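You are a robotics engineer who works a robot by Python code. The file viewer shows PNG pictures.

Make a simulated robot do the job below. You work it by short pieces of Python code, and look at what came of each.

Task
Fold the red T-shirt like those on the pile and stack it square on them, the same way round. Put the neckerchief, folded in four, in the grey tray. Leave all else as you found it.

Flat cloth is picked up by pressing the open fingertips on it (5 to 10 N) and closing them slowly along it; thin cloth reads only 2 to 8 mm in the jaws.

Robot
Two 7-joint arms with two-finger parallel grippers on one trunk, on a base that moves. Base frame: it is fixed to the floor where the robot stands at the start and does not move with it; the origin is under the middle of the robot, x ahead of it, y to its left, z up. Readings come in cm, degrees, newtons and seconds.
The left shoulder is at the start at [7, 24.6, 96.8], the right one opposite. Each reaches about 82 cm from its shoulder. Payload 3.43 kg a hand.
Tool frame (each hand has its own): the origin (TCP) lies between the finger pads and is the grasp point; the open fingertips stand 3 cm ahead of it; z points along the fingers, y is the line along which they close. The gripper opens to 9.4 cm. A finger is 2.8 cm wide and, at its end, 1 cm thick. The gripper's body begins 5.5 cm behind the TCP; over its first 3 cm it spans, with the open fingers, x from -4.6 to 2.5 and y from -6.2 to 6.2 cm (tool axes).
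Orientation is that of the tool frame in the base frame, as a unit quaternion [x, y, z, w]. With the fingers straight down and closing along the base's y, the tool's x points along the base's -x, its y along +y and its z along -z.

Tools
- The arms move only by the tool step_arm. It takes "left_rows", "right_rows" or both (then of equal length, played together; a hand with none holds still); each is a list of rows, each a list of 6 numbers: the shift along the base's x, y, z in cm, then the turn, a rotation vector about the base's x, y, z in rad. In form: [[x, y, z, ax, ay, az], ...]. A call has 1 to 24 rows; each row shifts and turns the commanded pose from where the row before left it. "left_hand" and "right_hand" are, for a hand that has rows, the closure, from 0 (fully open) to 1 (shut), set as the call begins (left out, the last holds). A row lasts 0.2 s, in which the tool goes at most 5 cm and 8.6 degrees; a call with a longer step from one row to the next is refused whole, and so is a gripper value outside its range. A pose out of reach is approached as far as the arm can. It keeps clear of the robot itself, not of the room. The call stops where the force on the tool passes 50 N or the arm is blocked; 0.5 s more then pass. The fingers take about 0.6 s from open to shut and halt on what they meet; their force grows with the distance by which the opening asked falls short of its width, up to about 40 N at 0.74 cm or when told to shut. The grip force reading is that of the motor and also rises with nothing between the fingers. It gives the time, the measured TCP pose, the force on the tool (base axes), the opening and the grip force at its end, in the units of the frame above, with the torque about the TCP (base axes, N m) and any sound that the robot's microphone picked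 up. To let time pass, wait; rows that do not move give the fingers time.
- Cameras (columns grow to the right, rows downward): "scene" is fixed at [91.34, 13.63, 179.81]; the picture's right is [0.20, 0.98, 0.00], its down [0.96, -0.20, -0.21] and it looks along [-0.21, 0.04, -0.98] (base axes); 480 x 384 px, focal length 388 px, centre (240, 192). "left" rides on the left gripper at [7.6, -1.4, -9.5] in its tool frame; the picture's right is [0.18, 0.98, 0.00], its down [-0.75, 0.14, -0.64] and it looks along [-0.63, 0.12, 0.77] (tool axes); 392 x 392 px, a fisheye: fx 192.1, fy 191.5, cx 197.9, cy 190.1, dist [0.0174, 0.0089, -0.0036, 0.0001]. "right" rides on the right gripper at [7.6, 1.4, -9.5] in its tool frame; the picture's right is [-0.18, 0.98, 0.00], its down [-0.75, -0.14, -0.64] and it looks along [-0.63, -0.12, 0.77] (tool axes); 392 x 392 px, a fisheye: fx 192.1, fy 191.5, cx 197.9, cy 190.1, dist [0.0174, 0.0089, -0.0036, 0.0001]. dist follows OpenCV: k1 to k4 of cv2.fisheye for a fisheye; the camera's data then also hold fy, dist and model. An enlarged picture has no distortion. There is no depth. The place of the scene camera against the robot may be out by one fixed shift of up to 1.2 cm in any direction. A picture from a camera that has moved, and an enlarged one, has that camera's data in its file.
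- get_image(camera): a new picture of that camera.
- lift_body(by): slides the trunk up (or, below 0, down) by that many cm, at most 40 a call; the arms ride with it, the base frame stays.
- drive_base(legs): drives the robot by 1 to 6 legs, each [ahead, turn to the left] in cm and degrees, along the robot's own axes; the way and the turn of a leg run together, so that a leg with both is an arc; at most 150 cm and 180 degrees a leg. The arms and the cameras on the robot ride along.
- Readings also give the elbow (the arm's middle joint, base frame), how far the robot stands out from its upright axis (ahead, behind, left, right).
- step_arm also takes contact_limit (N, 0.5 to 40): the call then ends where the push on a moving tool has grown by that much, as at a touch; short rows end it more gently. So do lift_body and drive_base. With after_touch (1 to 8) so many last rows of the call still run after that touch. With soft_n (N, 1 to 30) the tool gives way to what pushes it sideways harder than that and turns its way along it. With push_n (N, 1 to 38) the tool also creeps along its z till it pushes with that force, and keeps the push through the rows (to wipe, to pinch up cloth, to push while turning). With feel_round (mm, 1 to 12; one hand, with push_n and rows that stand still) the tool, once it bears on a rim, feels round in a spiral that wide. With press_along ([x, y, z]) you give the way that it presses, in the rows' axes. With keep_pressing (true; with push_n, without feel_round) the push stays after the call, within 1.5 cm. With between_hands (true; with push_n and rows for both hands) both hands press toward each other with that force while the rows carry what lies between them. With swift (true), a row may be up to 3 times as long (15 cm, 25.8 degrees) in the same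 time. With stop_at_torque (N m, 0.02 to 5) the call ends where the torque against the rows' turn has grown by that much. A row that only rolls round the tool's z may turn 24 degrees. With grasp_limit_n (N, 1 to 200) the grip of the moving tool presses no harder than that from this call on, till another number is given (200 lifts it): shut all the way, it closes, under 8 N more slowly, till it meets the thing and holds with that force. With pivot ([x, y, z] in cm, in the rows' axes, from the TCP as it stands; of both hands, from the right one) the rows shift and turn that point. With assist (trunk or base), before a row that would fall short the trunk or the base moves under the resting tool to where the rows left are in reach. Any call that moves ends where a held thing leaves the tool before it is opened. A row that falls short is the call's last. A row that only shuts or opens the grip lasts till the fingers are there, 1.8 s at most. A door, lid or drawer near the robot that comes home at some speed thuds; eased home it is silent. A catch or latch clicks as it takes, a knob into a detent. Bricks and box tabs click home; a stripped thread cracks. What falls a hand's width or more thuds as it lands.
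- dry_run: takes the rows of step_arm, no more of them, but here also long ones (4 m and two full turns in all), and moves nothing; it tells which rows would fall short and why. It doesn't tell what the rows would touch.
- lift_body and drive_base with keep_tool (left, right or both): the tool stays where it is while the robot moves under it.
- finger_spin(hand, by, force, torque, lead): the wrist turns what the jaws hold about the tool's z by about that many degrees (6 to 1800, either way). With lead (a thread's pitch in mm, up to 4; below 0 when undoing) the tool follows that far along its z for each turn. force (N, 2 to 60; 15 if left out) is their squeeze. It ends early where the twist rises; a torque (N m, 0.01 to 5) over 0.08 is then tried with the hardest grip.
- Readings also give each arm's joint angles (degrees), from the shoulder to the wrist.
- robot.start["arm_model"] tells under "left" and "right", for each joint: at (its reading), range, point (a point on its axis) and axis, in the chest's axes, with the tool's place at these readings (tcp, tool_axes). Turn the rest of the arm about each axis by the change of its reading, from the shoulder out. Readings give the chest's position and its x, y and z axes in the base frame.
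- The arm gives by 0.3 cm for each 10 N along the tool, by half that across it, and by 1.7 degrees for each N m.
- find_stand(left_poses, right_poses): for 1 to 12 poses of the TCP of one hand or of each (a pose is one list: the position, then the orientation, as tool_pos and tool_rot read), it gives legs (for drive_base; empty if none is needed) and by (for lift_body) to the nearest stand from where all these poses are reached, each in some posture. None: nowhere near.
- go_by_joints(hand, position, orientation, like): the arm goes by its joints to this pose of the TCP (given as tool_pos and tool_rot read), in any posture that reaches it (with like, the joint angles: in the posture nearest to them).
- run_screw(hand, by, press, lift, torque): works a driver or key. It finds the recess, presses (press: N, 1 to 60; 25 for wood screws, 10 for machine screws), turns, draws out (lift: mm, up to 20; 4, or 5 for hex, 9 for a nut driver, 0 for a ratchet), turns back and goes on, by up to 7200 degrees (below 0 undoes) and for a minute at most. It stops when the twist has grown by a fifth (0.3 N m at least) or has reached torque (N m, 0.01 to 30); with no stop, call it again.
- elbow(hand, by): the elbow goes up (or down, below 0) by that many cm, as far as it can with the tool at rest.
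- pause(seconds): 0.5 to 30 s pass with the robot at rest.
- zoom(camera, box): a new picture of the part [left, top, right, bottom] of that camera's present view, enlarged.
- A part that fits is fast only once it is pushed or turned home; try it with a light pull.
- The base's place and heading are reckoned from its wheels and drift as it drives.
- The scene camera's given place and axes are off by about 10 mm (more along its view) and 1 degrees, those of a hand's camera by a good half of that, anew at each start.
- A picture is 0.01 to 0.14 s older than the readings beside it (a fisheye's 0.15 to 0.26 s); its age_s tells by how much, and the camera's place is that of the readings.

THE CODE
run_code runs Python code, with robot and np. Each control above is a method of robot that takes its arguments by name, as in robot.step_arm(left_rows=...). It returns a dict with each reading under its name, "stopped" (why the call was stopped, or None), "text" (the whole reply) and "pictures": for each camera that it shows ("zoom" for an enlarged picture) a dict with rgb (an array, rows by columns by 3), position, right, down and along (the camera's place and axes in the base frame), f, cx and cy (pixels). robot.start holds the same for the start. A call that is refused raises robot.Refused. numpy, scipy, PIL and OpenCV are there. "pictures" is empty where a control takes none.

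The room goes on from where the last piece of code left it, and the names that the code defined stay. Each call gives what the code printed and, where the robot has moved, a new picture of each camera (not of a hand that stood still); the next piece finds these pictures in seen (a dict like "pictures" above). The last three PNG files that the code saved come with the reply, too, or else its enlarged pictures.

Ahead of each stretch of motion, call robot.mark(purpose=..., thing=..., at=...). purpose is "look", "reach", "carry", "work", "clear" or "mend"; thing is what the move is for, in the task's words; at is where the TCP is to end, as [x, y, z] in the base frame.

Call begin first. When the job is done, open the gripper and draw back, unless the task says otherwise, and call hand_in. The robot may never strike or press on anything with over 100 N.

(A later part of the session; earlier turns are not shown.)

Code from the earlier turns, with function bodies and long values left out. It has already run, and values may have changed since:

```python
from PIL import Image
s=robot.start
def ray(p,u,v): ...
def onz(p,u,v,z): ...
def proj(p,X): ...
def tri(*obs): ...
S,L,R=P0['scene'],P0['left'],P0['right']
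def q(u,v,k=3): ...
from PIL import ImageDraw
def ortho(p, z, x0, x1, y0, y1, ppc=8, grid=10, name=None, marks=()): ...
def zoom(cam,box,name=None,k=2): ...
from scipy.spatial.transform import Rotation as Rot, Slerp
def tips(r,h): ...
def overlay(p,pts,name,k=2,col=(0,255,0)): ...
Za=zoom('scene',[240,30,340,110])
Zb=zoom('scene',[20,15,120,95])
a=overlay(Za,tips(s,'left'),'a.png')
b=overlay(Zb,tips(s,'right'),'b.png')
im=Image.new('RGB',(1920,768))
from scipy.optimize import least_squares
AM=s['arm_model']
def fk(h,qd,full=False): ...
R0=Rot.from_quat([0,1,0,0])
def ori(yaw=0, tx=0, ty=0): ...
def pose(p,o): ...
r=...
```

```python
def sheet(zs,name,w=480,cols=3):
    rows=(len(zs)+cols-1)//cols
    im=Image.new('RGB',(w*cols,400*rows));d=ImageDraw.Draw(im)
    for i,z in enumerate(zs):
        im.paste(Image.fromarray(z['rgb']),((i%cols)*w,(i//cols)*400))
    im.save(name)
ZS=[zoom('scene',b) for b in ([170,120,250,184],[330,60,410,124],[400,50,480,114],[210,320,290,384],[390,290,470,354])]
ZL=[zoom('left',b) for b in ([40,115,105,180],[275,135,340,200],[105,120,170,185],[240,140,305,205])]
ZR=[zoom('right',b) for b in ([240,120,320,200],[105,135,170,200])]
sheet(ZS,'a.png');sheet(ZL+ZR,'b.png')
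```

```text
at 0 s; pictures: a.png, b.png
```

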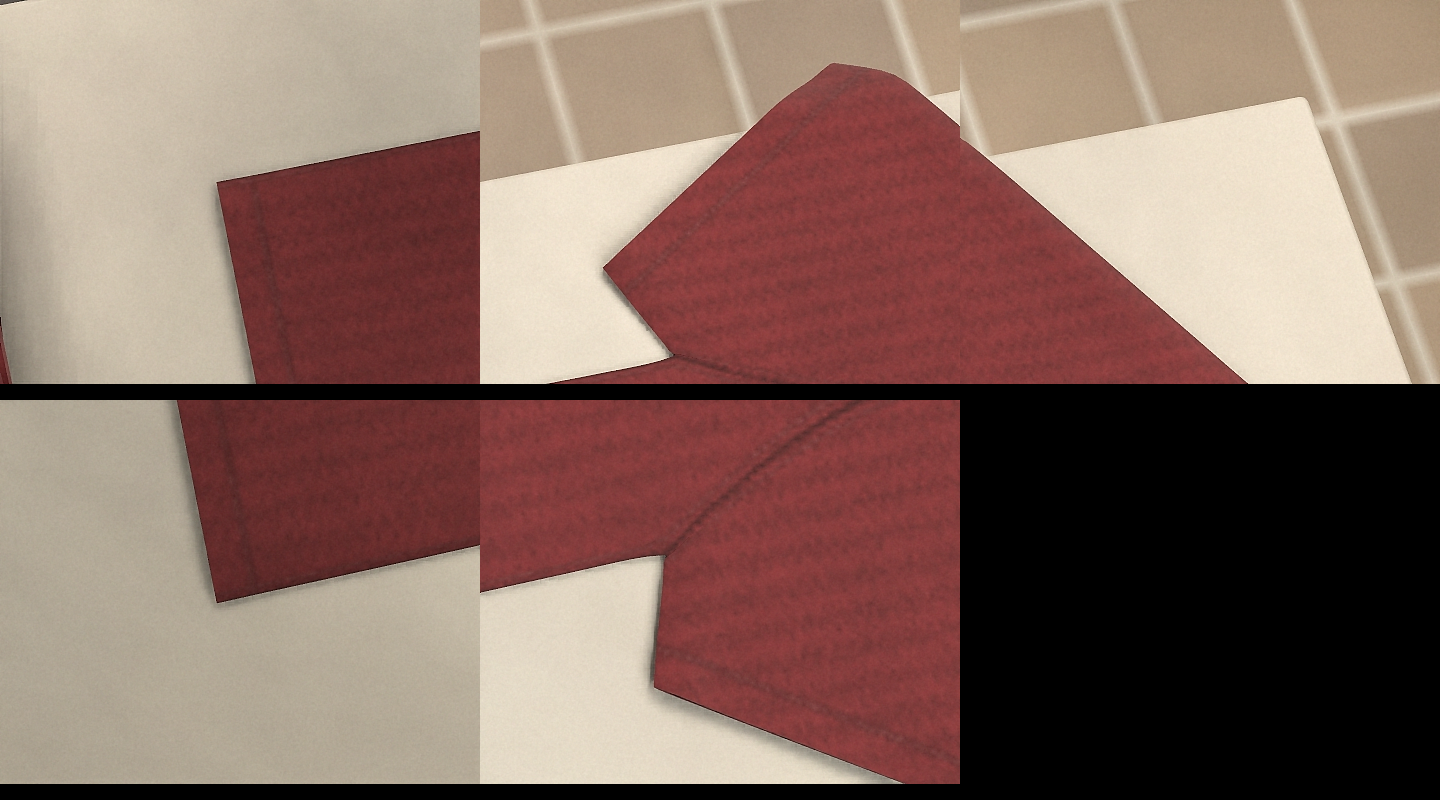

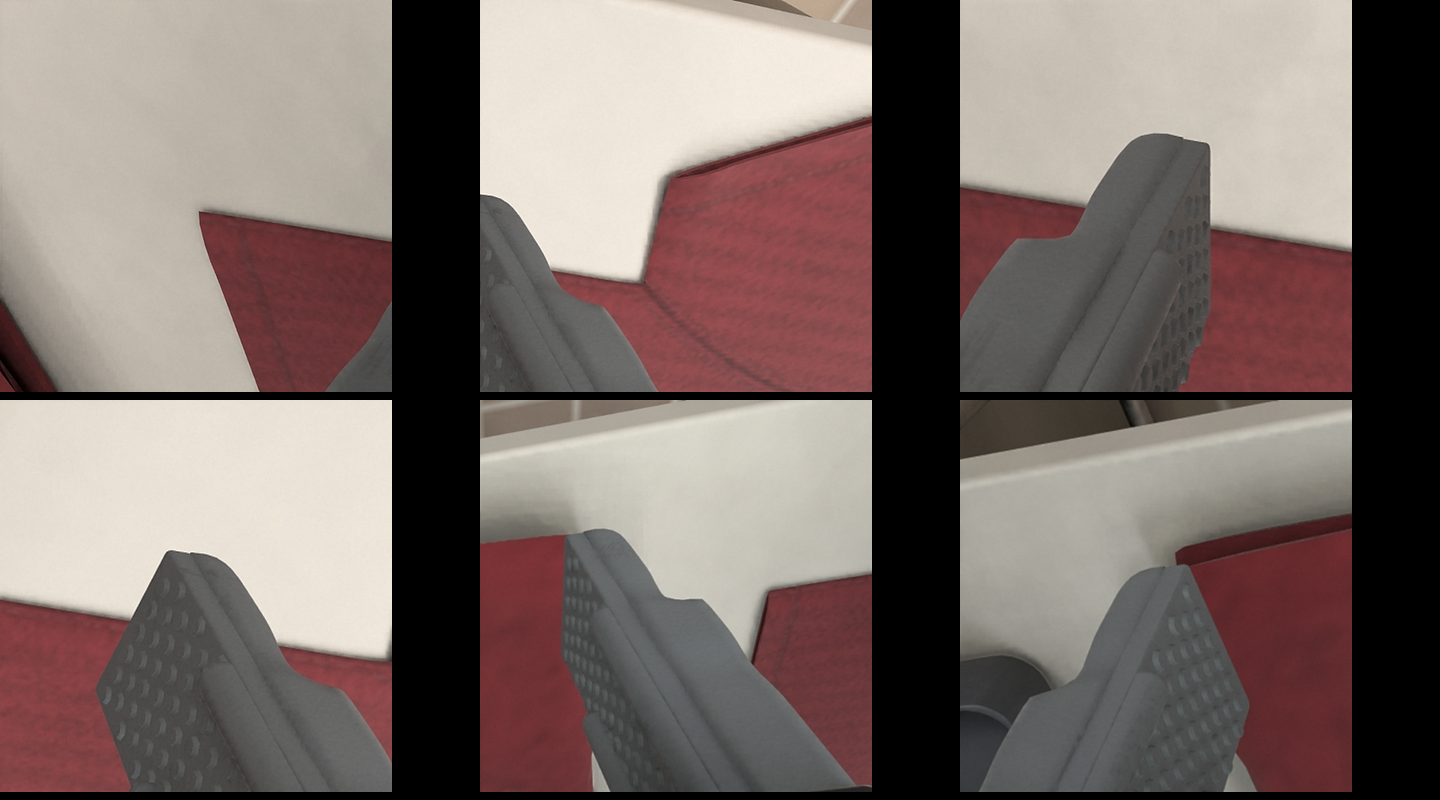

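```python
def toolT(r,h): return np.array(r[h+'_tool_pos']),Rot.from_quat(r[h+'_tool_rot']).as_matrix()
def corr_ray(cam,o,d,c,T=None):
    if cam=='scene': return o+c[:3],Rot.from_rotvec(np.radians(c[3:])).apply(d)
    M=T[1]; return o+M@c[:3],Rot.from_rotvec(M@np.radians(c[3:])).apply(d)
TL,TR=toolT(s,'left'),toolT(s,'right')
OBS=[]
def ob(cam,p,u,v,key,T=None,sig=0.15): OBS.append((cam,*ray(p,u,v),key,T,sig))
def tp(T,sx,sy): return ('tip',T,sx,sy)
ob('left',ZL[2],249,144,tp(TL,1,-1),TL,.3);ob('left',ZL[2],250,305,tp(TL,-1,-1),TL,.6)
ob('left',ZL[3],168,151,tp(TL,1,1),TL,.3);ob('left',ZL[3],97,288,tp(TL,-1,1),TL,.3)
ob('right',ZR[0],87,134,tp(TR,1,1),TR,.3);ob('right',ZR[0],83,255,tp(TR,-1,1),TR,.5)
ob('right',ZR[1],227,166,tp(TR,1,-1),TR,.3);ob('right',ZR[1],289,305,tp(TR,-1,-1),TR,.3)
ob('scene',Zb,176.5,294,tp(TR,-1,-1),sig=.08);ob('scene',Zb,400,252.5,tp(TR,-1,1),sig=.08)
ob('scene',Za,121.5,311,tp(TL,-1,-1),sig=.08);ob('scene',Za,316,272,tp(TL,-1,1),sig=.08)
ob('scene',ZS[0],217,183,'hemN',sig=.05);ob('left',ZL[0],199,211,'hemN',TL);ob('right',ZR[0],289,191,'hemN',TR)
ob('scene',ZS[1],194,356,'pitN',sig=.05);ob('left',ZL[1],163,284,'pitN',TL)
ob('scene',ZS[1],123,268,'slN',sig=.05);ob('left',ZL[1],191,178,'slN',TL)
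ob('scene',ZS[3],217,202,'hemF',sig=.05);ob('scene',ZS[4],186,156,'pitF',sig=.05);ob('scene',ZS[4],174,287,'slF',sig=.05)
ob('left',L,*q(826,287),'f1',TL,.4);ob('right',R,*q(995,238),'f1',TR,.4)
ob('left',L,*q(182,205),'f2',TL,.4);ob('right',R,*q(412,307),'f2',TR,.4)
names=['hemN','pitN','slN','hemF','pitF','slF','f1','f2']
init=[(57,11),(57,54),(52,52),(107,11),(107,53),(112,52),(53,78),(52,-51)]
def res(x):
    C=dict(scene=x[0:6],left=x[6:12],right=x[12:18]);zt=x[18];w=x[19];pts={n:np.array([*x[20+2*i:22+2*i],0 if n in('f1','f2') else zt]) for i,n in enumerate(names)}
    out=[*(x[0:3]/1.0),*(x[3:6]/.8),*(x[6:9]/.4),*(x[9:12]/.5),*(x[12:15]/.4),*(x[15:18]/.5),(w-1.3)/.2]
    for cam,o,d,key,T,sig in OBS:
        o2,d2=corr_ray(cam,o,d,C[cam],T)
        X=key[1][0]+key[1][1]@np.array([key[2]*w,key[3]*4.7,3]) if isinstance(key,tuple) else pts[key]
        e=(X-o2)/np.linalg.norm(X-o2);out+=list(np.degrees(np.cross(e,d2))/sig)
    out.append(((pts['hemF'][0]-pts['hemN'][0])-(pts['pitF'][0]-pts['pitN'][0]))/.3)
    return np.array(out)
x0=np.r_[np.zeros(18),84,1.3,np.ravel(init)]
sol=least_squares(res,x0);x=sol.x
print(sol.cost);print('S',x[:6].round(2),'L',x[6:12].round(2),'R',x[12:18].round(2),'zt',x[18].round(2),'w',x[19].round(2))
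for i,n in enumerate(names):print(n,x[20+2*i:22+2*i].round(2))
CAL=dict(scene=x[0:6].copy(),left=x[6:12].copy(),right=x[12:18].copy())
def fix(p,cam,r=None):
    p=dict(p);c=CAL[cam]
    if cam=='scene': M=np.eye(3)
    else: M=toolT(r,cam)[1]
    Rr=Rot.from_rotvec(M@np.radians(c[3:]))
    p['position']=np.array(p['position'])+M@c[:3]
    for k in('right','down','along'):p[k]=Rr.apply(p[k])
    return p
ZT=x[18]
ortho(fix(S,'scene'),ZT,35,125,-50,90,ppc=10,name='a.png')
```

```text
7.392382106552693
S [-1.19 -0.09 -0.3  -0.06  0.57  0.  ] L [-0.16 -0.54  0.45  0.34  0.05 -0.15] R [ 0.24 -0.23 -0.32  0.04  0.06 -0.06] zt 84.91 w 1.34
hemN [56.49 11.35]
pitN [56.44 52.83]
slN [51.85 50.94]
hemF [106.34  11.33]
pitF [106.51  52.87]
slF [111.04  50.96]
f1 [52.59 77.4 ]
f2 [ 52.1  -52.22]
at 0 s; pictures: a.png
```

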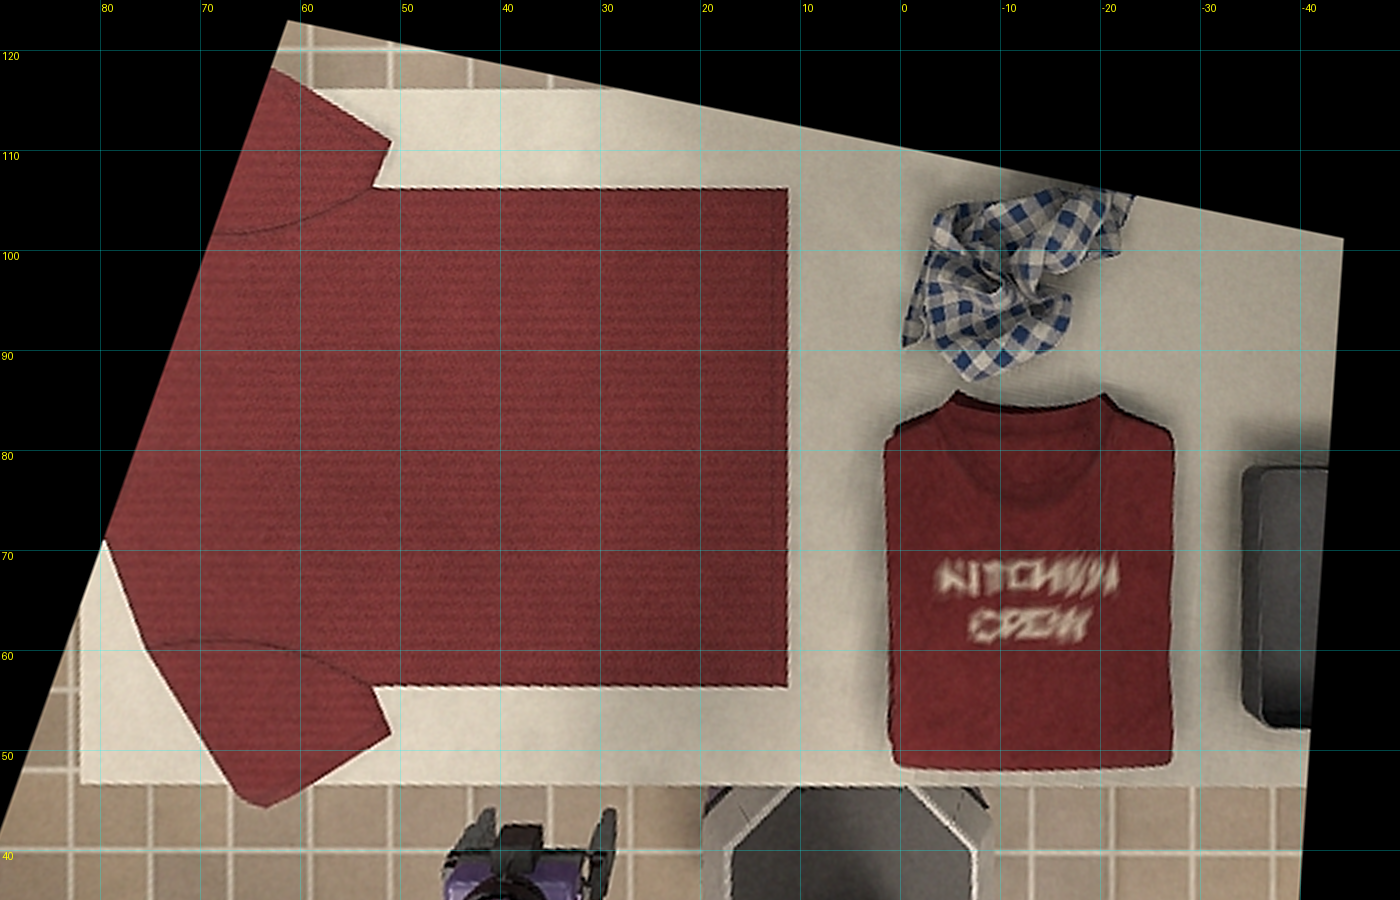

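```python
Sf,Lf,Rf=fix(S,'scene'),fix(L,'left',s),fix(R,'right',s)
def patch(p,z,x0,x1,y0,y1): return np.array(ortho(p,z,x0,x1,y0,y1,ppc=6,grid=0).convert('L'),float)
def ncc(a,b): a=a-a.mean();b=b-b.mean();return (a*b).sum()/np.sqrt((a*a).sum()*(b*b).sum())
for z in np.arange(86,92,.5):
    print(z,round(ncc(patch(Sf,z,59,71,-22,-3),patch(Rf,z,59,71,-22,-3)),3),round(ncc(patch(Sf,z,59,71,-8,-2),patch(Lf,z,59,71,-8,-2)),3))
Zp=fix(zoom('scene',[30,115,230,305]),'scene')
ortho(Zp,88.8,44,92,-34,8,ppc=20,grid=5,name='a.png')
```

```text
86.0 -0.062 -0.034
86.5 0.151 -0.037
87.0 0.494 0.134
87.5 0.863 0.226
88.0 0.803 0.58
88.5 0.44 0.224
89.0 0.126 0.094
89.5 -0.09 -0.031
90.0 -0.131 -0.099
90.5 -0.05 -0.08
91.0 0.061 0.009
91.5 0.017 0.085
at 0 s; pictures: a.png
```

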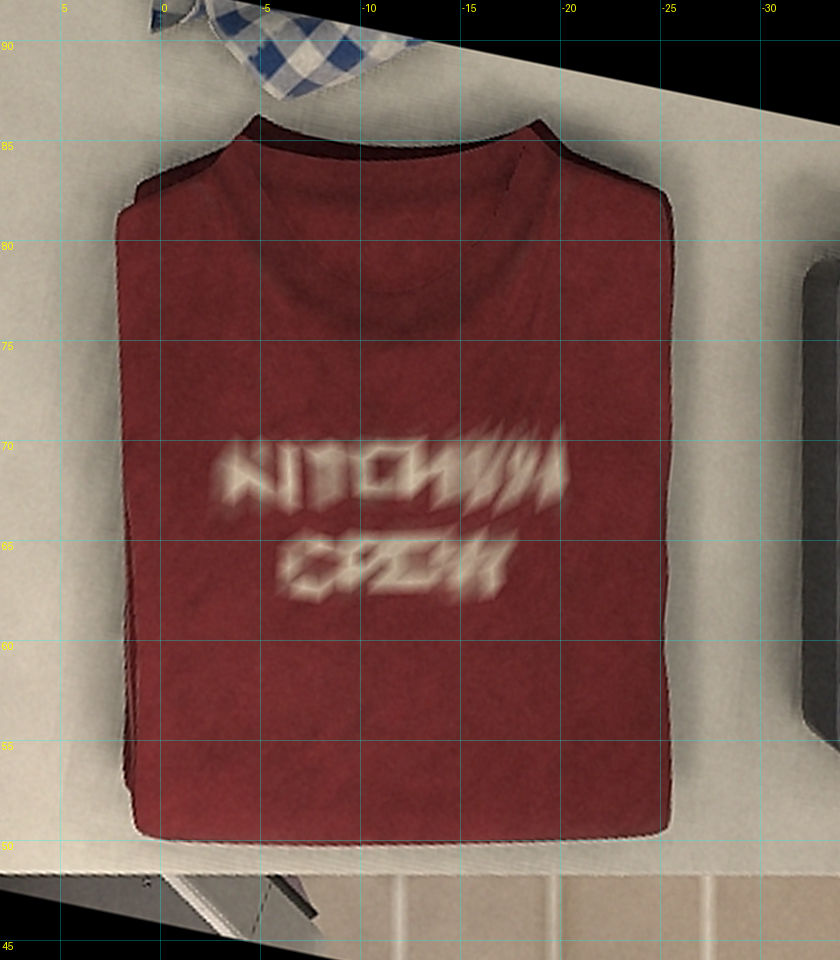

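```python
def to_chest(p,o,base):
    bx,by,bh,cz=base;Rb=Rot.from_euler('z',bh,degrees=True)
    return Rb.inv().apply(np.array(p,float)-[bx,by,cz]),Rb.inv()*o
def ik(h,p,o,q0,w=.002):
    lo,hi=np.array(AM[h]['range']).T;q0=np.clip(q0,lo+1,hi-1);M=o.as_matrix()
    def f(qq):
        t,A=fk(h,qq);return np.r_[t-p,Rot.from_matrix(A@M.T).as_rotvec()*20,w*(qq-q0)]
    r=least_squares(f,q0,bounds=(lo,hi),max_nfev=60);return r.x,np.linalg.norm(r.fun[:6])
def chain(h,poses,base,q0=None,show=True):
    qq=np.array(AM[h]['at'] if q0 is None else q0,float);out=[]
    for p,o in poses:
        pc,oc=to_chest(p,o,base);qq,e=ik(h,pc,oc,qq);pts=fk(h,qq,True)[2];out.append(qq)
        Rb=Rot.from_euler('z',base[2],degrees=True);el=Rb.apply(pts[3])+[base[0],base[1],base[3]]
        if show: print(h,np.round(p),'err %.2f'%e,qq.round(0),'d %.0f'%np.linalg.norm(pts[5]-pts[1]),'elbow',el.round(0))
    return out
o=ori(-90)
for base in [(7,46,0,112),(7,46,0,120)]:
    print(base)
    chain('left',[((50,64,100),ori(-45)),((50,64,87.5),o),((37,61,91),o),((53,61,101),o),((69,61,89),o)],base)
    chain('right',[((55,16,100),ori(-45)),((59,13.5,87.5),o),((45,10.5,91),o),((53,10.5,94),o),((61,10.5,89),o)],base)
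```

```text
(7, 46, 0, 112)
left [ 50  64 100] err 0.00 [133.  49.  55. 118. -39. -93.  41.] d 37 elbow [ 31.  91. 125.]
left [50. 64. 88.] err 0.00 [112.  49.  56. 119. -62. -81.  -2.] d 37 elbow [ 34.  91. 118.]
left [37 61 91] err 0.19 [123.  52.  55. 144. -60. -82.  18.] d 25 elbow [ 31.  92. 121.]
left [ 53  61 101] err 0.00 [125.  43.  64. 110. -37. -97.  -1.] d 41 elbow [ 34.  88. 124.]
left [69 61 89] err 0.00 [100.  22.  65.  64. -45. -90. -25.] d 56 elbow [ 42.  79. 116.]
right [ 55  16 100] err 0.00 [ 132.   61.   51.  107.   77.  101. -128.] d 42 elbow [ 27.  -3. 121.]
right [59. 14. 88.] err 0.00 [112.  57.  53.  97.  76.  84. -80.] d 46 elbow [ 31.  -2. 117.]
right [45. 10. 91.] err 0.00 [118.  90.  59. 128.  54. 106. -86.] d 33 elbow [ 17.  -8. 112.]
right [53. 10. 94.] err 0.00 [116.  75.  63. 111.  63. 103. -88.] d 40 elbow [ 24.  -6. 115.]
right [61. 10. 89.] err 0.00 [104.  60.  65.  90.  70.  92. -90.] d 48 elbow [ 31.  -2. 115.]
(7, 46, 0, 120)
left [ 50  64 100] err 0.00 [123.  48.  52. 120. -53. -82.  41.] d 37 elbow [ 33.  91. 130.]
left [50. 64. 88.] err 0.00 [104.  45.  52. 114. -73. -70.  -4.] d 39 elbow [ 36.  89. 123.]
left [37 61 91] err 0.00 [111.  48.  49. 141. -81. -74.  21.] d 27 elbow [ 34.  91. 126.]
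left [ 53  61 101] err 0.00 [115.  43.  62. 112. -51. -88.  -2.] d 40 elbow [ 35.  88. 129.]
left [69 61 89] err 0.00 [ 91.  20.  65.  60. -53. -82. -29.] d 57 elbow [ 42.  78. 119.]
right [ 55  16 100] err 0.00 [ 122.   61.   50.  109.   75.   90. -121.] d 41 elbow [ 28.  -3. 127.]
right [59. 14. 88.] err 0.00 [101.  54.  53.  92.  76.  73. -76.] d 48 elbow [ 33.  -1. 122.]
right [45. 10. 91.] err 0.00 [107.  87.  55. 125.  54.  89. -77.] d 34 elbow [ 18.  -7. 119.]
right [53. 10. 94.] err 0.00 [107.  73.  60. 109.  64.  89. -81.] d 41 elbow [ 25.  -6. 122.]
right [61. 10. 89.] err 0.00 [ 95.  57.  63.  86.  72.  80. -85.] d 50 elbow [ 32.  -1. 120.]
at 0 s; pictures: none, as the robot has not moved
```

```python
ST=dict(s)
def upd(r,show=True):
    global ST
    ST={**ST,**{k:v for k,v in r.items() if k not in('pictures',)}}
    if show:
        print('t',r.get('time_s'),'stopped',r.get('stopped'),'base',r.get('robot x, y, heading'),'chest',r.get('chest position'))
        for h in('left','right'):
            if h+'_tool_pos' in r:
                zz=Rot.from_quat(r[h+'_tool_rot']).as_matrix()
                print(' ',h,r[h+'_tool_pos'],'z',zz[:,2].round(2),'y',zz[:,1].round(2),'F',r.get(h+'_contact_force'),'w',r.get(h+'_grip_width'),'gf',r.get(h+'_finger_force'),'q',r.get(h+'_joint angles'),'el',r.get(h+'_elbow'))
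    return r
robot.mark(purpose='reach',thing='red T-shirt',at=[56,78.5,122])
r=upd(robot.lift_body(by=22))
r=upd(robot.drive_base(legs=[[0,81.5],[46.5,0],[0,-81.6]]))
print(r['text'])
```

```text
t 3.2 stopped None base [0.25, -0.06, 0.1] chest [0.03, 0.02, 118.72]
  left [49.01, 32.3, 122.19] z [-0.  0. -1.] y [0. 1. 0.] F [0.0, -0.3, -0.5] w 9.4 gf 0.1 q [152.1, 49.2, 43.2, 90.5, -14.2, -118.9, 67.4] el [18.5, 45.2, 135.8]
  right [41.16, -10.4, 132.12] z [-0.01  0.   -1.  ] y [0.01 1.   0.  ] F [0.3, -0.3, -0.3] w 9.4 gf 0.1 q [150.3, 27.8, 67.8, 87.6, 95.3, 128.9, -170.9] el [21.3, -35.7, 141.5]
t 13.1 stopped None base [8.51, 45.52, -2.8] chest [8.79, 45.14, 118.71]
  left [59.17, 75.21, 122.21] z [-0.  0. -1.] y [0.05 1.   0.  ] F [0.6, -0.6, 0.0] w 9.4 gf 0.1 q [152.3, 49.0, 42.9, 90.5, -14.1, -118.7, 67.2] el [29.3, 89.4, 135.9]
  right [49.42, 32.88, 132.16] z [-0.01  0.   -1.  ] y [0.05 1.   0.  ] F [0.1, -0.4, -0.2] w 9.4 gf 0.0 q [150.4, 27.8, 67.8, 87.6, 95.3, 129.0, -170.9] el [28.4, 8.5, 141.5]
time_s: 13.1
left_tool_pos: [59.17, 75.21, 122.21]
left_tool_rot: [0.023, 1.0, 0.001, -0.001]
left_contact_force: [0.6, -0.6, 0.0]
left_ft_torque: [0.07, 0.07, 0.0]
left_grip_width: 9.4
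left_finger_force: 0.1
left_joint angles: [152.3, 49.0, 42.9, 90.5, -14.1, -118.7, 67.2]
left_elbow: [29.3, 89.4, 135.9]
right_tool_pos: [49.42, 32.88, 132.16]
right_tool_rot: [0.026, 1.0, 0.002, -0.003]
right_contact_force: [0.1, -0.4, -0.2]
right_ft_torque: [0.05, 0.0, -0.01]
right_grip_width: 9.4
right_finger_force: 0.0
right_joint angles: [150.4, 27.8, 67.8, 87.6, 95.3, 129.0, -170.9]
right_elbow: [28.4, 8.5, 141.5]
trunk travel left (down, up): [-76.7, 7.3]
robot x, y, heading: [8.51, 45.52, -2.8]
stands out: [55.0, 27.0, 53.0, 43.0]
chest position: [8.79, 45.14, 118.71]
chest axes: [[0.999, -0.0447, -0.0001], [0.0447, 0.999, -0.0004], [0.0001, 0.0004, 1.0]]
at 13 s; pictures: scene, right, left
```

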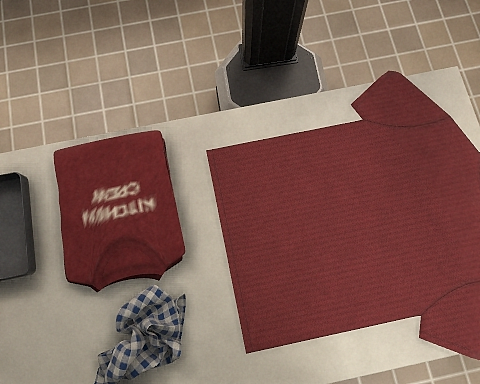

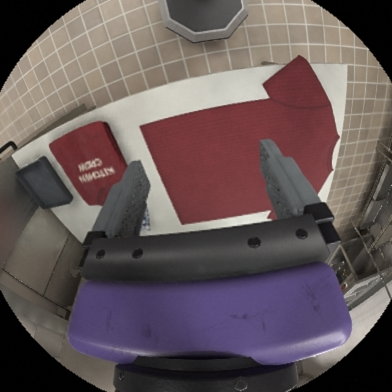

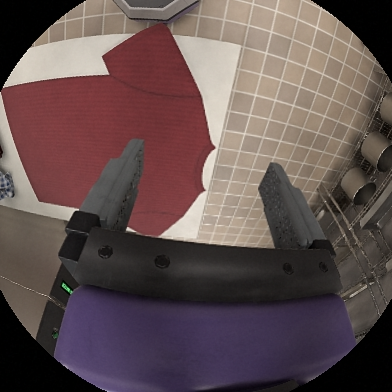

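```python
L1,R1=fix(seen['left'],'left',ST),fix(seen['right'],'right',ST);ST1=dict(ST)
mk=[(56.49,11.35),(56.44,52.83),(51.85,50.94),(106.34,11.33),(106.51,52.87),(111.04,50.96),(46.7,82)]
ortho(L1,ZT,35,125,-10,95,ppc=10,name='a.png',marks=mk)
ortho(R1,ZT,35,125,-65,95,ppc=9,name='b.png',marks=mk)
```

```text
at 13 s; pictures: a.png, b.png
```

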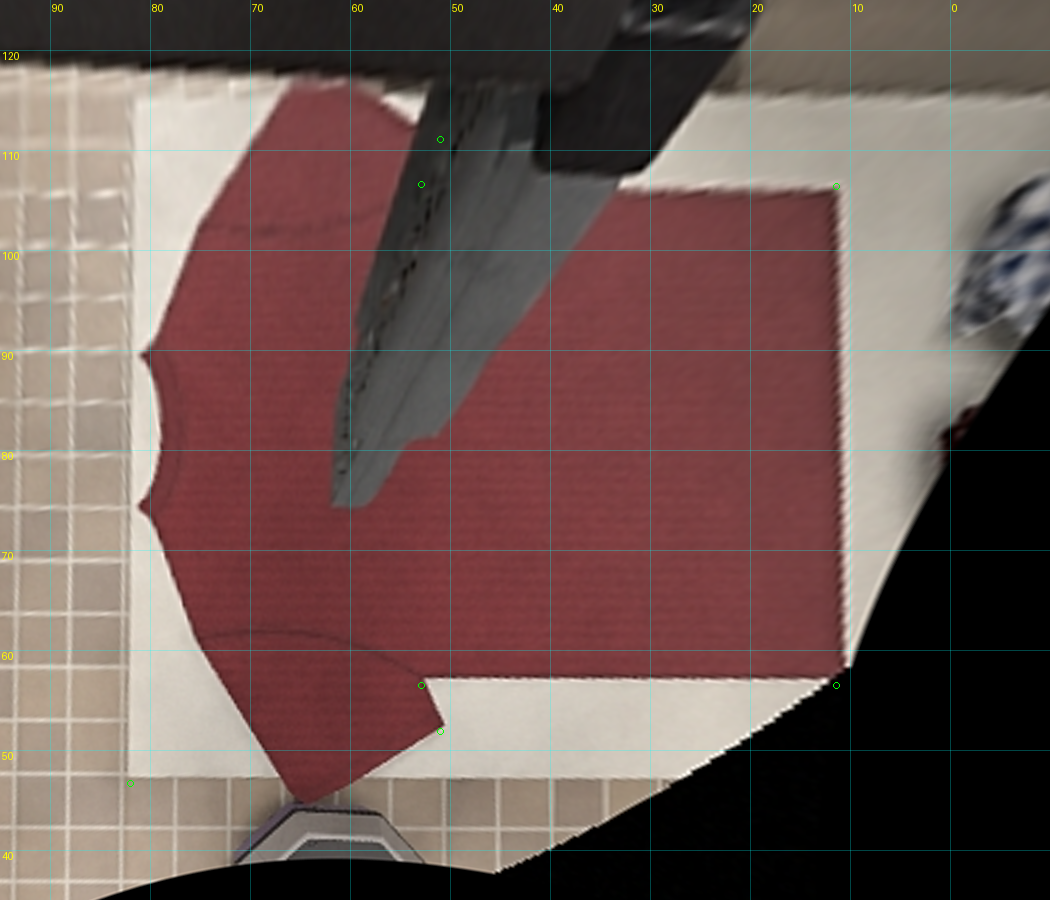

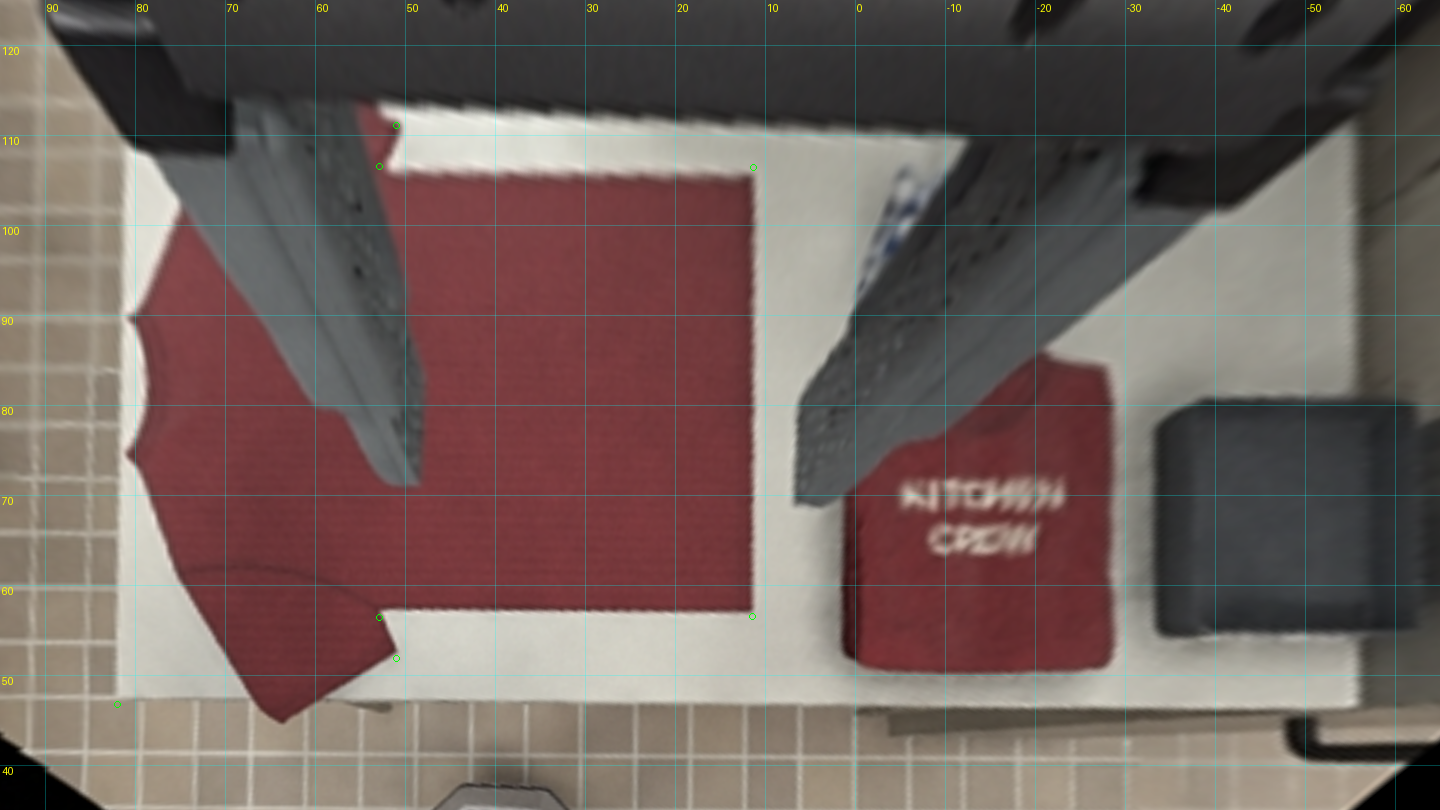

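```python
from scipy.interpolate import PchipInterpolator
def cur(h): return np.array(ST[h+'_tool_pos'],float),Rot.from_quat(ST[h+'_tool_rot'])
def plan(way,step=4.0,dang=7.5,n=None,ease=True):
    # way: {hand:[(pos,rot),...]} equal count; smooth path from the present pose; returns rows per hand
    hs=list(way);K=len(way[hs[0]]);W={h:[cur(h)]+[(np.array(p,float),o) for p,o in way[h]] for h in hs}
    seg=[max(max(np.linalg.norm(W[h][i+1][0]-W[h][i][0])/step,np.degrees((W[h][i+1][1]*W[h][i][1].inv()).magnitude())/dang) for h in hs)+1e-3 for i in range(K)]
    T=np.r_[0,np.cumsum(seg)]
    N=n or max(1,int(np.ceil(T[-1]*(1.12 if ease else 1))))
    while True:
        w=np.ones(N)
        if ease and N>=5: w[0]=w[-1]=.5
        ts=np.r_[0,np.cumsum(w)]/w.sum()*T[-1];ts[-1]=T[-1];rows={};ok=True
        for h in hs:
            P=np.array([a for a,b in W[h]])
            pp=PchipInterpolator(T,P)(ts) if K>1 else P[0]+np.outer(ts/T[-1],P[1]-P[0])
            oo=Slerp(T,Rot.concatenate([b for a,b in W[h]]))(ts)
            rr=np.c_[np.diff(pp,axis=0),(oo[1:]*oo[:-1].inv()).as_rotvec()]
            ok&=np.linalg.norm(rr[:,:3],axis=1).max()<4.95 and np.degrees(np.linalg.norm(rr[:,3:],axis=1)).max()<8.5
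            rows[h]=rr
        if ok: return rows
        N+=1
def clo(w): return float(np.clip(1-w/9.4,0,1))
def run(rows,grip=None,show=True,**kw):
    N=len(next(iter(rows.values())));k=int(np.ceil(N/24));idx=np.array_split(np.arange(N),k)
    for j,ii in enumerate(idx):
        a={h+'_rows':np.round(np.asarray(rows[h],float)[ii],5).tolist() for h in rows}
        if grip and j==0: a.update({h+'_hand':clo(w) for h,w in grip.items()})
        r=upd(robot.step_arm(**a,**kw),show and j==k-1)
        if r['stopped']: print('STOP',r['stopped']);upd(r);break
    return r
def dry(rows):
    N=len(next(iter(rows.values())))
    if N>24:
        idx=np.array_split(np.arange(N),24);nr={}
        for h in rows:
            out=[]
            for ii in idx:
                o=Rot.identity()
                for i in ii:o=Rot.from_rotvec(rows[h][i][3:])*o
                out.append([*np.asarray(rows[h])[ii,:3].sum(0),*o.as_rotvec()])
            nr[h]=np.array(out)
        rows=nr
    r=robot.dry_run(**{h+'_rows':np.round(rows[h],5).tolist() for h in rows});print(N,'rows:',r['text']);return r
o=ori(-90)
rows=plan({'left':[((50.8,64,93),o)],'right':[((59.7,13.3,93),o)]},step=4.5,dang=8)
dry(rows)
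```

```text
13 rows: every row is in reach
at 13 s; pictures: scene
```

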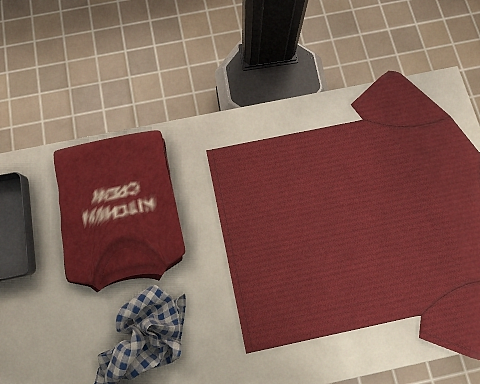

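```python
robot.mark(purpose='reach',thing='red T-shirt',at=[59.7,13.3,87.5])
r=run(rows,grip=dict(left=4.4,right=3.8))
Z=[zoom('scene',[170,100,270,180]),zoom('scene',[320,20,420,100])]
a=overlay(fix(Z[0],'scene'),tips(ST,'right'),'a.png');b=overlay(fix(Z[1],'scene'),tips(ST,'left'),'b.png')
```

```text
t 16.3 stopped None base [8.51, 45.52, -2.7] chest [8.78, 45.09, 118.68]
  left [50.75, 63.96, 92.99] z [ 0.  0. -1.] y [1. 0. 0.] F [0.6, 0.1, 0.1] w 4.45 gf 0.0 q [112.6, 55.8, 53.6, 123.6, -65.6, -81.6, -0.6] el [35.4, 91.2, 124.1]
  right [59.7, 13.25, 93.01] z [ 0.  0. -1.] y [1. 0. 0.] F [0.1, -0.1, 0.2] w 3.78 gf 0.1 q [112.3, 52.2, 50.3, 96.7, 79.1, 79.7, -78.0] el [32.5, -2.1, 124.3]
at 16 s; pictures: scene, right, left, a.png, b.png
```

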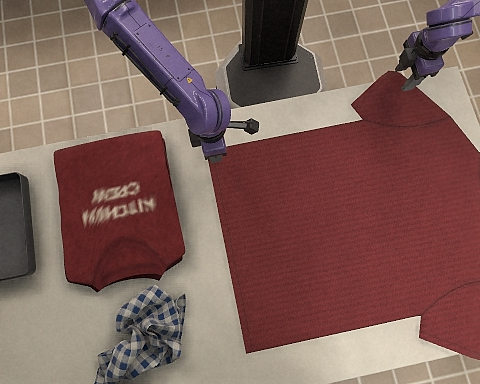

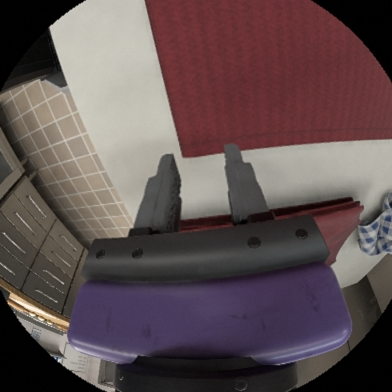

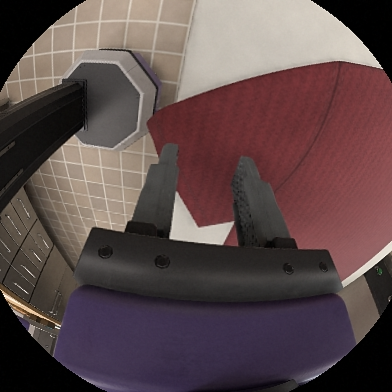

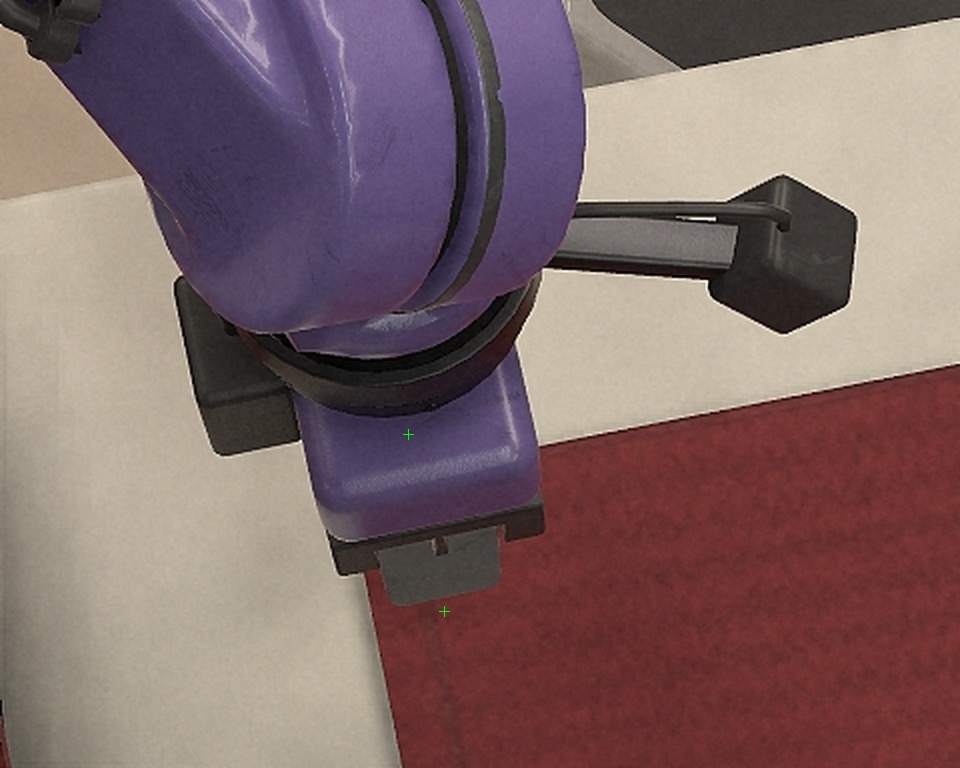

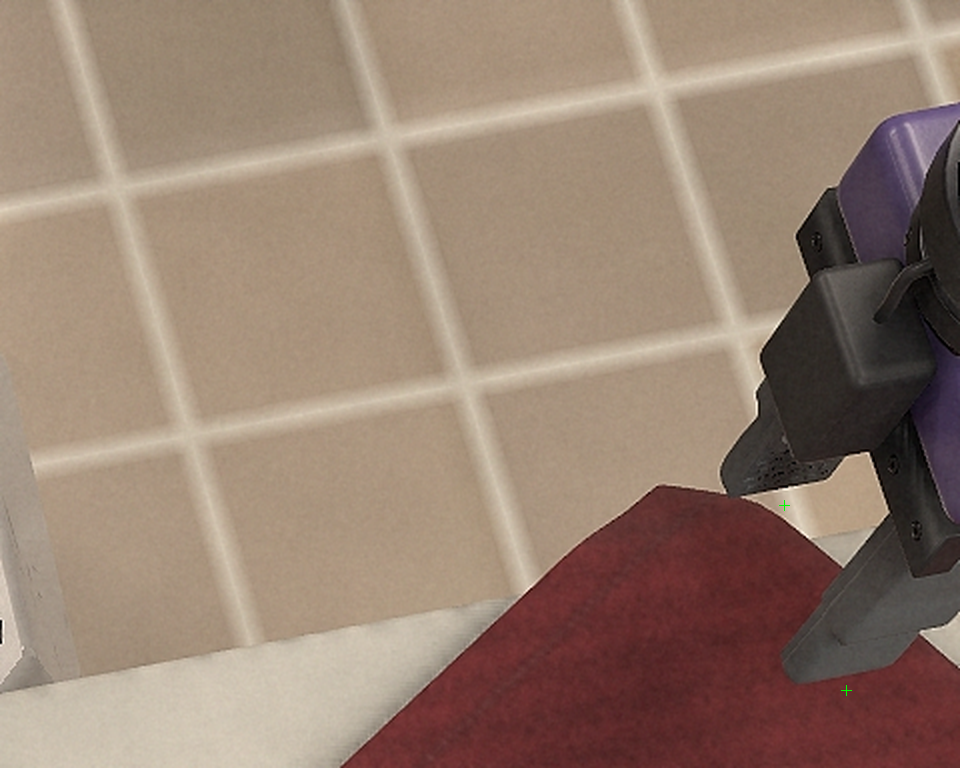

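```python
L2,R2=fix(seen['left'],'left',ST),fix(seen['right'],'right',ST);ST2=dict(ST)
print(tri((R2,182.5,157.5),(R1,139.5,125.5)))
print(tri((L2,199,227),(L1,102,53.5)))
a=ortho(R2,84.3,50,70,3,23,ppc=30,grid=2);b=ortho(L2,84.3,40,66,48,78,ppc=23,grid=2)
im=Image.new('RGB',(1300,600));im.paste(b,(0,0));im.paste(a,(700,0));im.save('a.png')
```

```text
(array([57.23045679, 11.42808317, 84.85858446]), [0.25, 0.25])
(array([52.32443945, 51.11367203, 85.33404104]), [0.4, 0.4])
at 16 s; pictures: a.png
```

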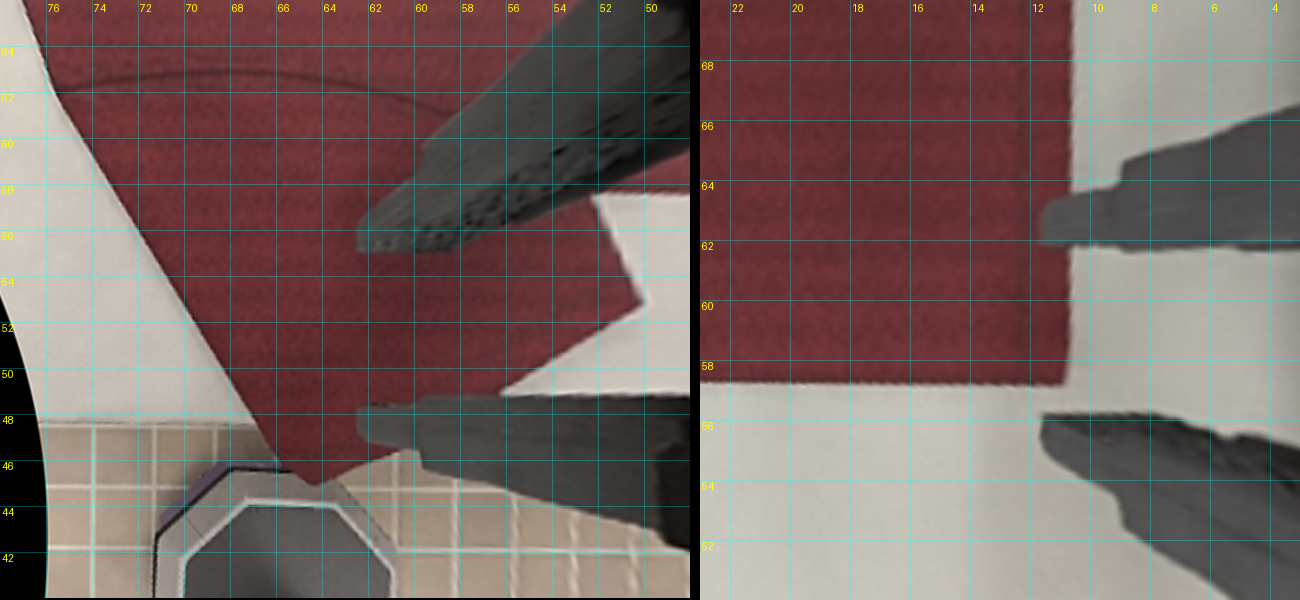

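```python
rows=plan({'left':[((51.1,64.3,89.3),o)],'right':[((60.0,13.3,89.3),o)]},step=2,ease=False)
for h in rows: rows[h]=np.r_[rows[h],[[0,0,-.4,0,0,0]]*6]
r=run(rows,contact_limit=4)
Z6=np.zeros((1,6))
def still(n,hs=('left','right')): return {h:np.zeros((n,6)) for h in hs}
r=run(still(3),push_n=7)
print(r['text'][:400])
```

```text
t 19.3 stopped stopped in row 7 (left hand): the force on the tool changed by as much as was asked; the commanded pose now lies on the row's line, as far along as the tool got base [8.51, 45.52, -2.7] chest [8.75, 45.1, 118.6]
  left [51.11, 64.35, 88.28] z [ 0. -0. -1.] y [ 1.  0. -0.] F [0.7, 0.0, 1.7] w 4.45 gf 0.2 q [106.1, 54.3, 52.2, 120.2, -73.0, -75.4, -2.6] el [36.4, 90.7, 122.1]
  right [60.04, 13.39, 88.18] z [ 0. -0. -1.] y [ 1.  0. -0.] F [0.5, -0.4, 1.1] w 3.78 gf 0.1 q [105.7, 49.8, 50.3, 93.3, 79.1, 73.3, -75.5] el [33.9, -1.31, 122.3]
STOP stopped in row 7 (left hand): the force on the tool changed by as much as was asked; the commanded pose now lies on the row's line, as far along as the tool got
t 19.3 stopped stopped in row 7 (left hand): the force on the tool changed by as much as was asked; the commanded pose now lies on the row's line, as far along as the tool got base [8.51, 45.52, -2.7] chest [8.75, 45.1, 118.6]
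  left [51.11, 64.35, 88.28] z [ 0. -0. -1.] y [ 1.  0. -0.] F [0.7, 0.0, 1.7] w 4.45 gf 0.2 q [106.1, 54.3, 52.2, 120.2, -73.0, -75.4, -2.6] el [36.4, 90.7, 122.1]
  right [60.04, 13.39, 88.18] z [ 0. -0. -1.] y [ 1.  0. -0.] F [0.5, -0.4, 1.1] w 3.78 gf 0.1 q [105.7, 49.8, 50.3, 93.3, 79.1, 73.3, -75.5] el [33.9, -1.31, 122.3]
t 20.2 stopped None base [8.51, 45.52, -2.7] chest [8.68, 45.12, 118.62]
  left [51.11, 64.36, 88.21] z [ 0. -0. -1.] y [1. 0. 0.] F [0.0, 0.6, 7.9] w 4.45 gf 0.0 q [106.0, 54.2, 52.2, 120.1, -73.2, -75.1, -2.7] el [36.4, 90.7, 122.1]
  right [60.03, 13.35, 88.08] z [ 0. -0. -1.] y [1. 0. 0.] F [1.1, -0.6, 5.9] w 3.78 gf 0.0 q [105.4, 49.8, 50.3, 93.2, 79.0, 73.0, -75.4] el [34.0, -1.29, 122.2]
time_s: 20.2
left_tool_pos: [51.11, 64.36, 88.21]
left_tool_rot: [0.706, 0.708, -0.001, 0.002]
left_contact_force: [0.0, 0.6, 7.9]
left_mean force: [0.31, -0.05, 4.35]
left_ft_torque: [0.04, 0.0, 0.01]
left_grip_width: 4.45
left_finger_force: 0.0
left_joint angles: [106.0, 54.2, 52.2, 120.1, -73.2, -75.1, -2.7]
left_elbow: [36.4, 90.7, 122.1]
right_tool_pos: [60.03, 13.35, 88.08]
right_tool_rot: [
at 20 s; pictures: scene, right, left
```

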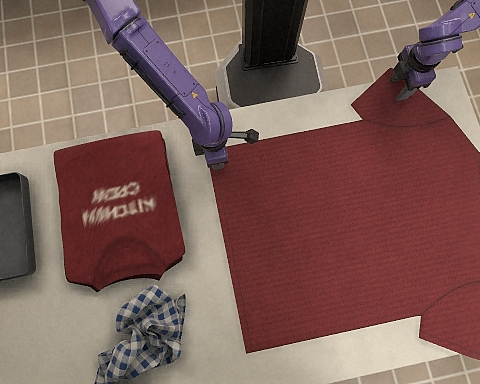

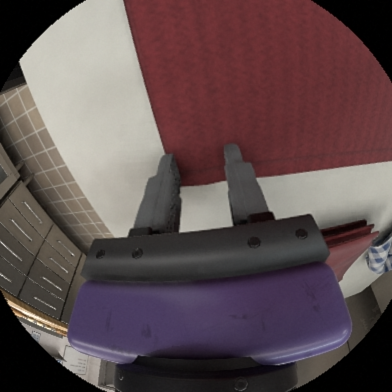

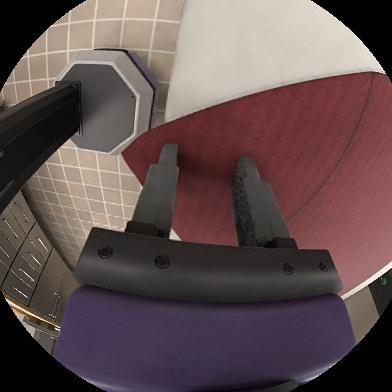

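```python
robot.mark(purpose='work',thing='red T-shirt',at=[60,13.3,88.1])
def pinch(hs=('left','right'),f=7,steps=None):
    w0={h:ST[h+'_grip_width'] for h in hs};n=steps or max(2,int(np.ceil((max(w0.values())-1.4)/1.1)))
    for i in range(1,n+1):
        r=run(still(1,hs),grip={h:w0[h]+(1.4-w0[h])*i/n for h in hs},push_n=f,show=False)
        print(r['time_s'],[(r[h+'_grip_width'],r[h+'_contact_force'][2],r[h+'_tool_pos'][2]) for h in hs])
    return run(still(3,hs),grip={h:0 for h in hs},push_n=f)
r=pinch()
def tipzoom(name='a.png',box=[110,90,300,280]):
    im=Image.new('RGB',(1568,784))
    for i,h in enumerate(('left','right')):
        im.paste(Image.fromarray(zoom(h,box)['rgb']).resize((784,784),Image.LANCZOS),(784*i,0))
    im.save(name)
tipzoom()
```

```text
20.9 [(3.43, 7.6, 88.22), (2.81, 6.3, 88.09)]
21.6 [(2.18, 6.7, 88.22), (2.03, 5.9, 88.09)]
22.1 [(1.25, 7.2, 88.22), (1.29, 7.6, 88.08)]
t 27.8 stopped None base [8.51, 45.52, -2.7] chest [8.67, 45.11, 118.61]
  left [51.05, 64.31, 88.22] z [ 0.01 -0.01 -1.  ] y [1.   0.   0.01] F [0.7, 1.2, 7.4] w 0.47 gf 8.7 q [106.1, 54.2, 52.0, 120.3, -73.6, -74.9, -2.5] el [36.4, 90.7, 122.1]
  right [60.06, 13.34, 88.09] z [ 0.  0. -1.] y [ 1. -0.  0.] F [0.6, -0.9, 6.6] w 0.55 gf 8.4 q [105.4, 49.8, 50.4, 93.0, 79.3, 73.1, -75.4] el [34.0, -1.3, 122.2]
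at 28 s; pictures: scene, right, left, a.png
```

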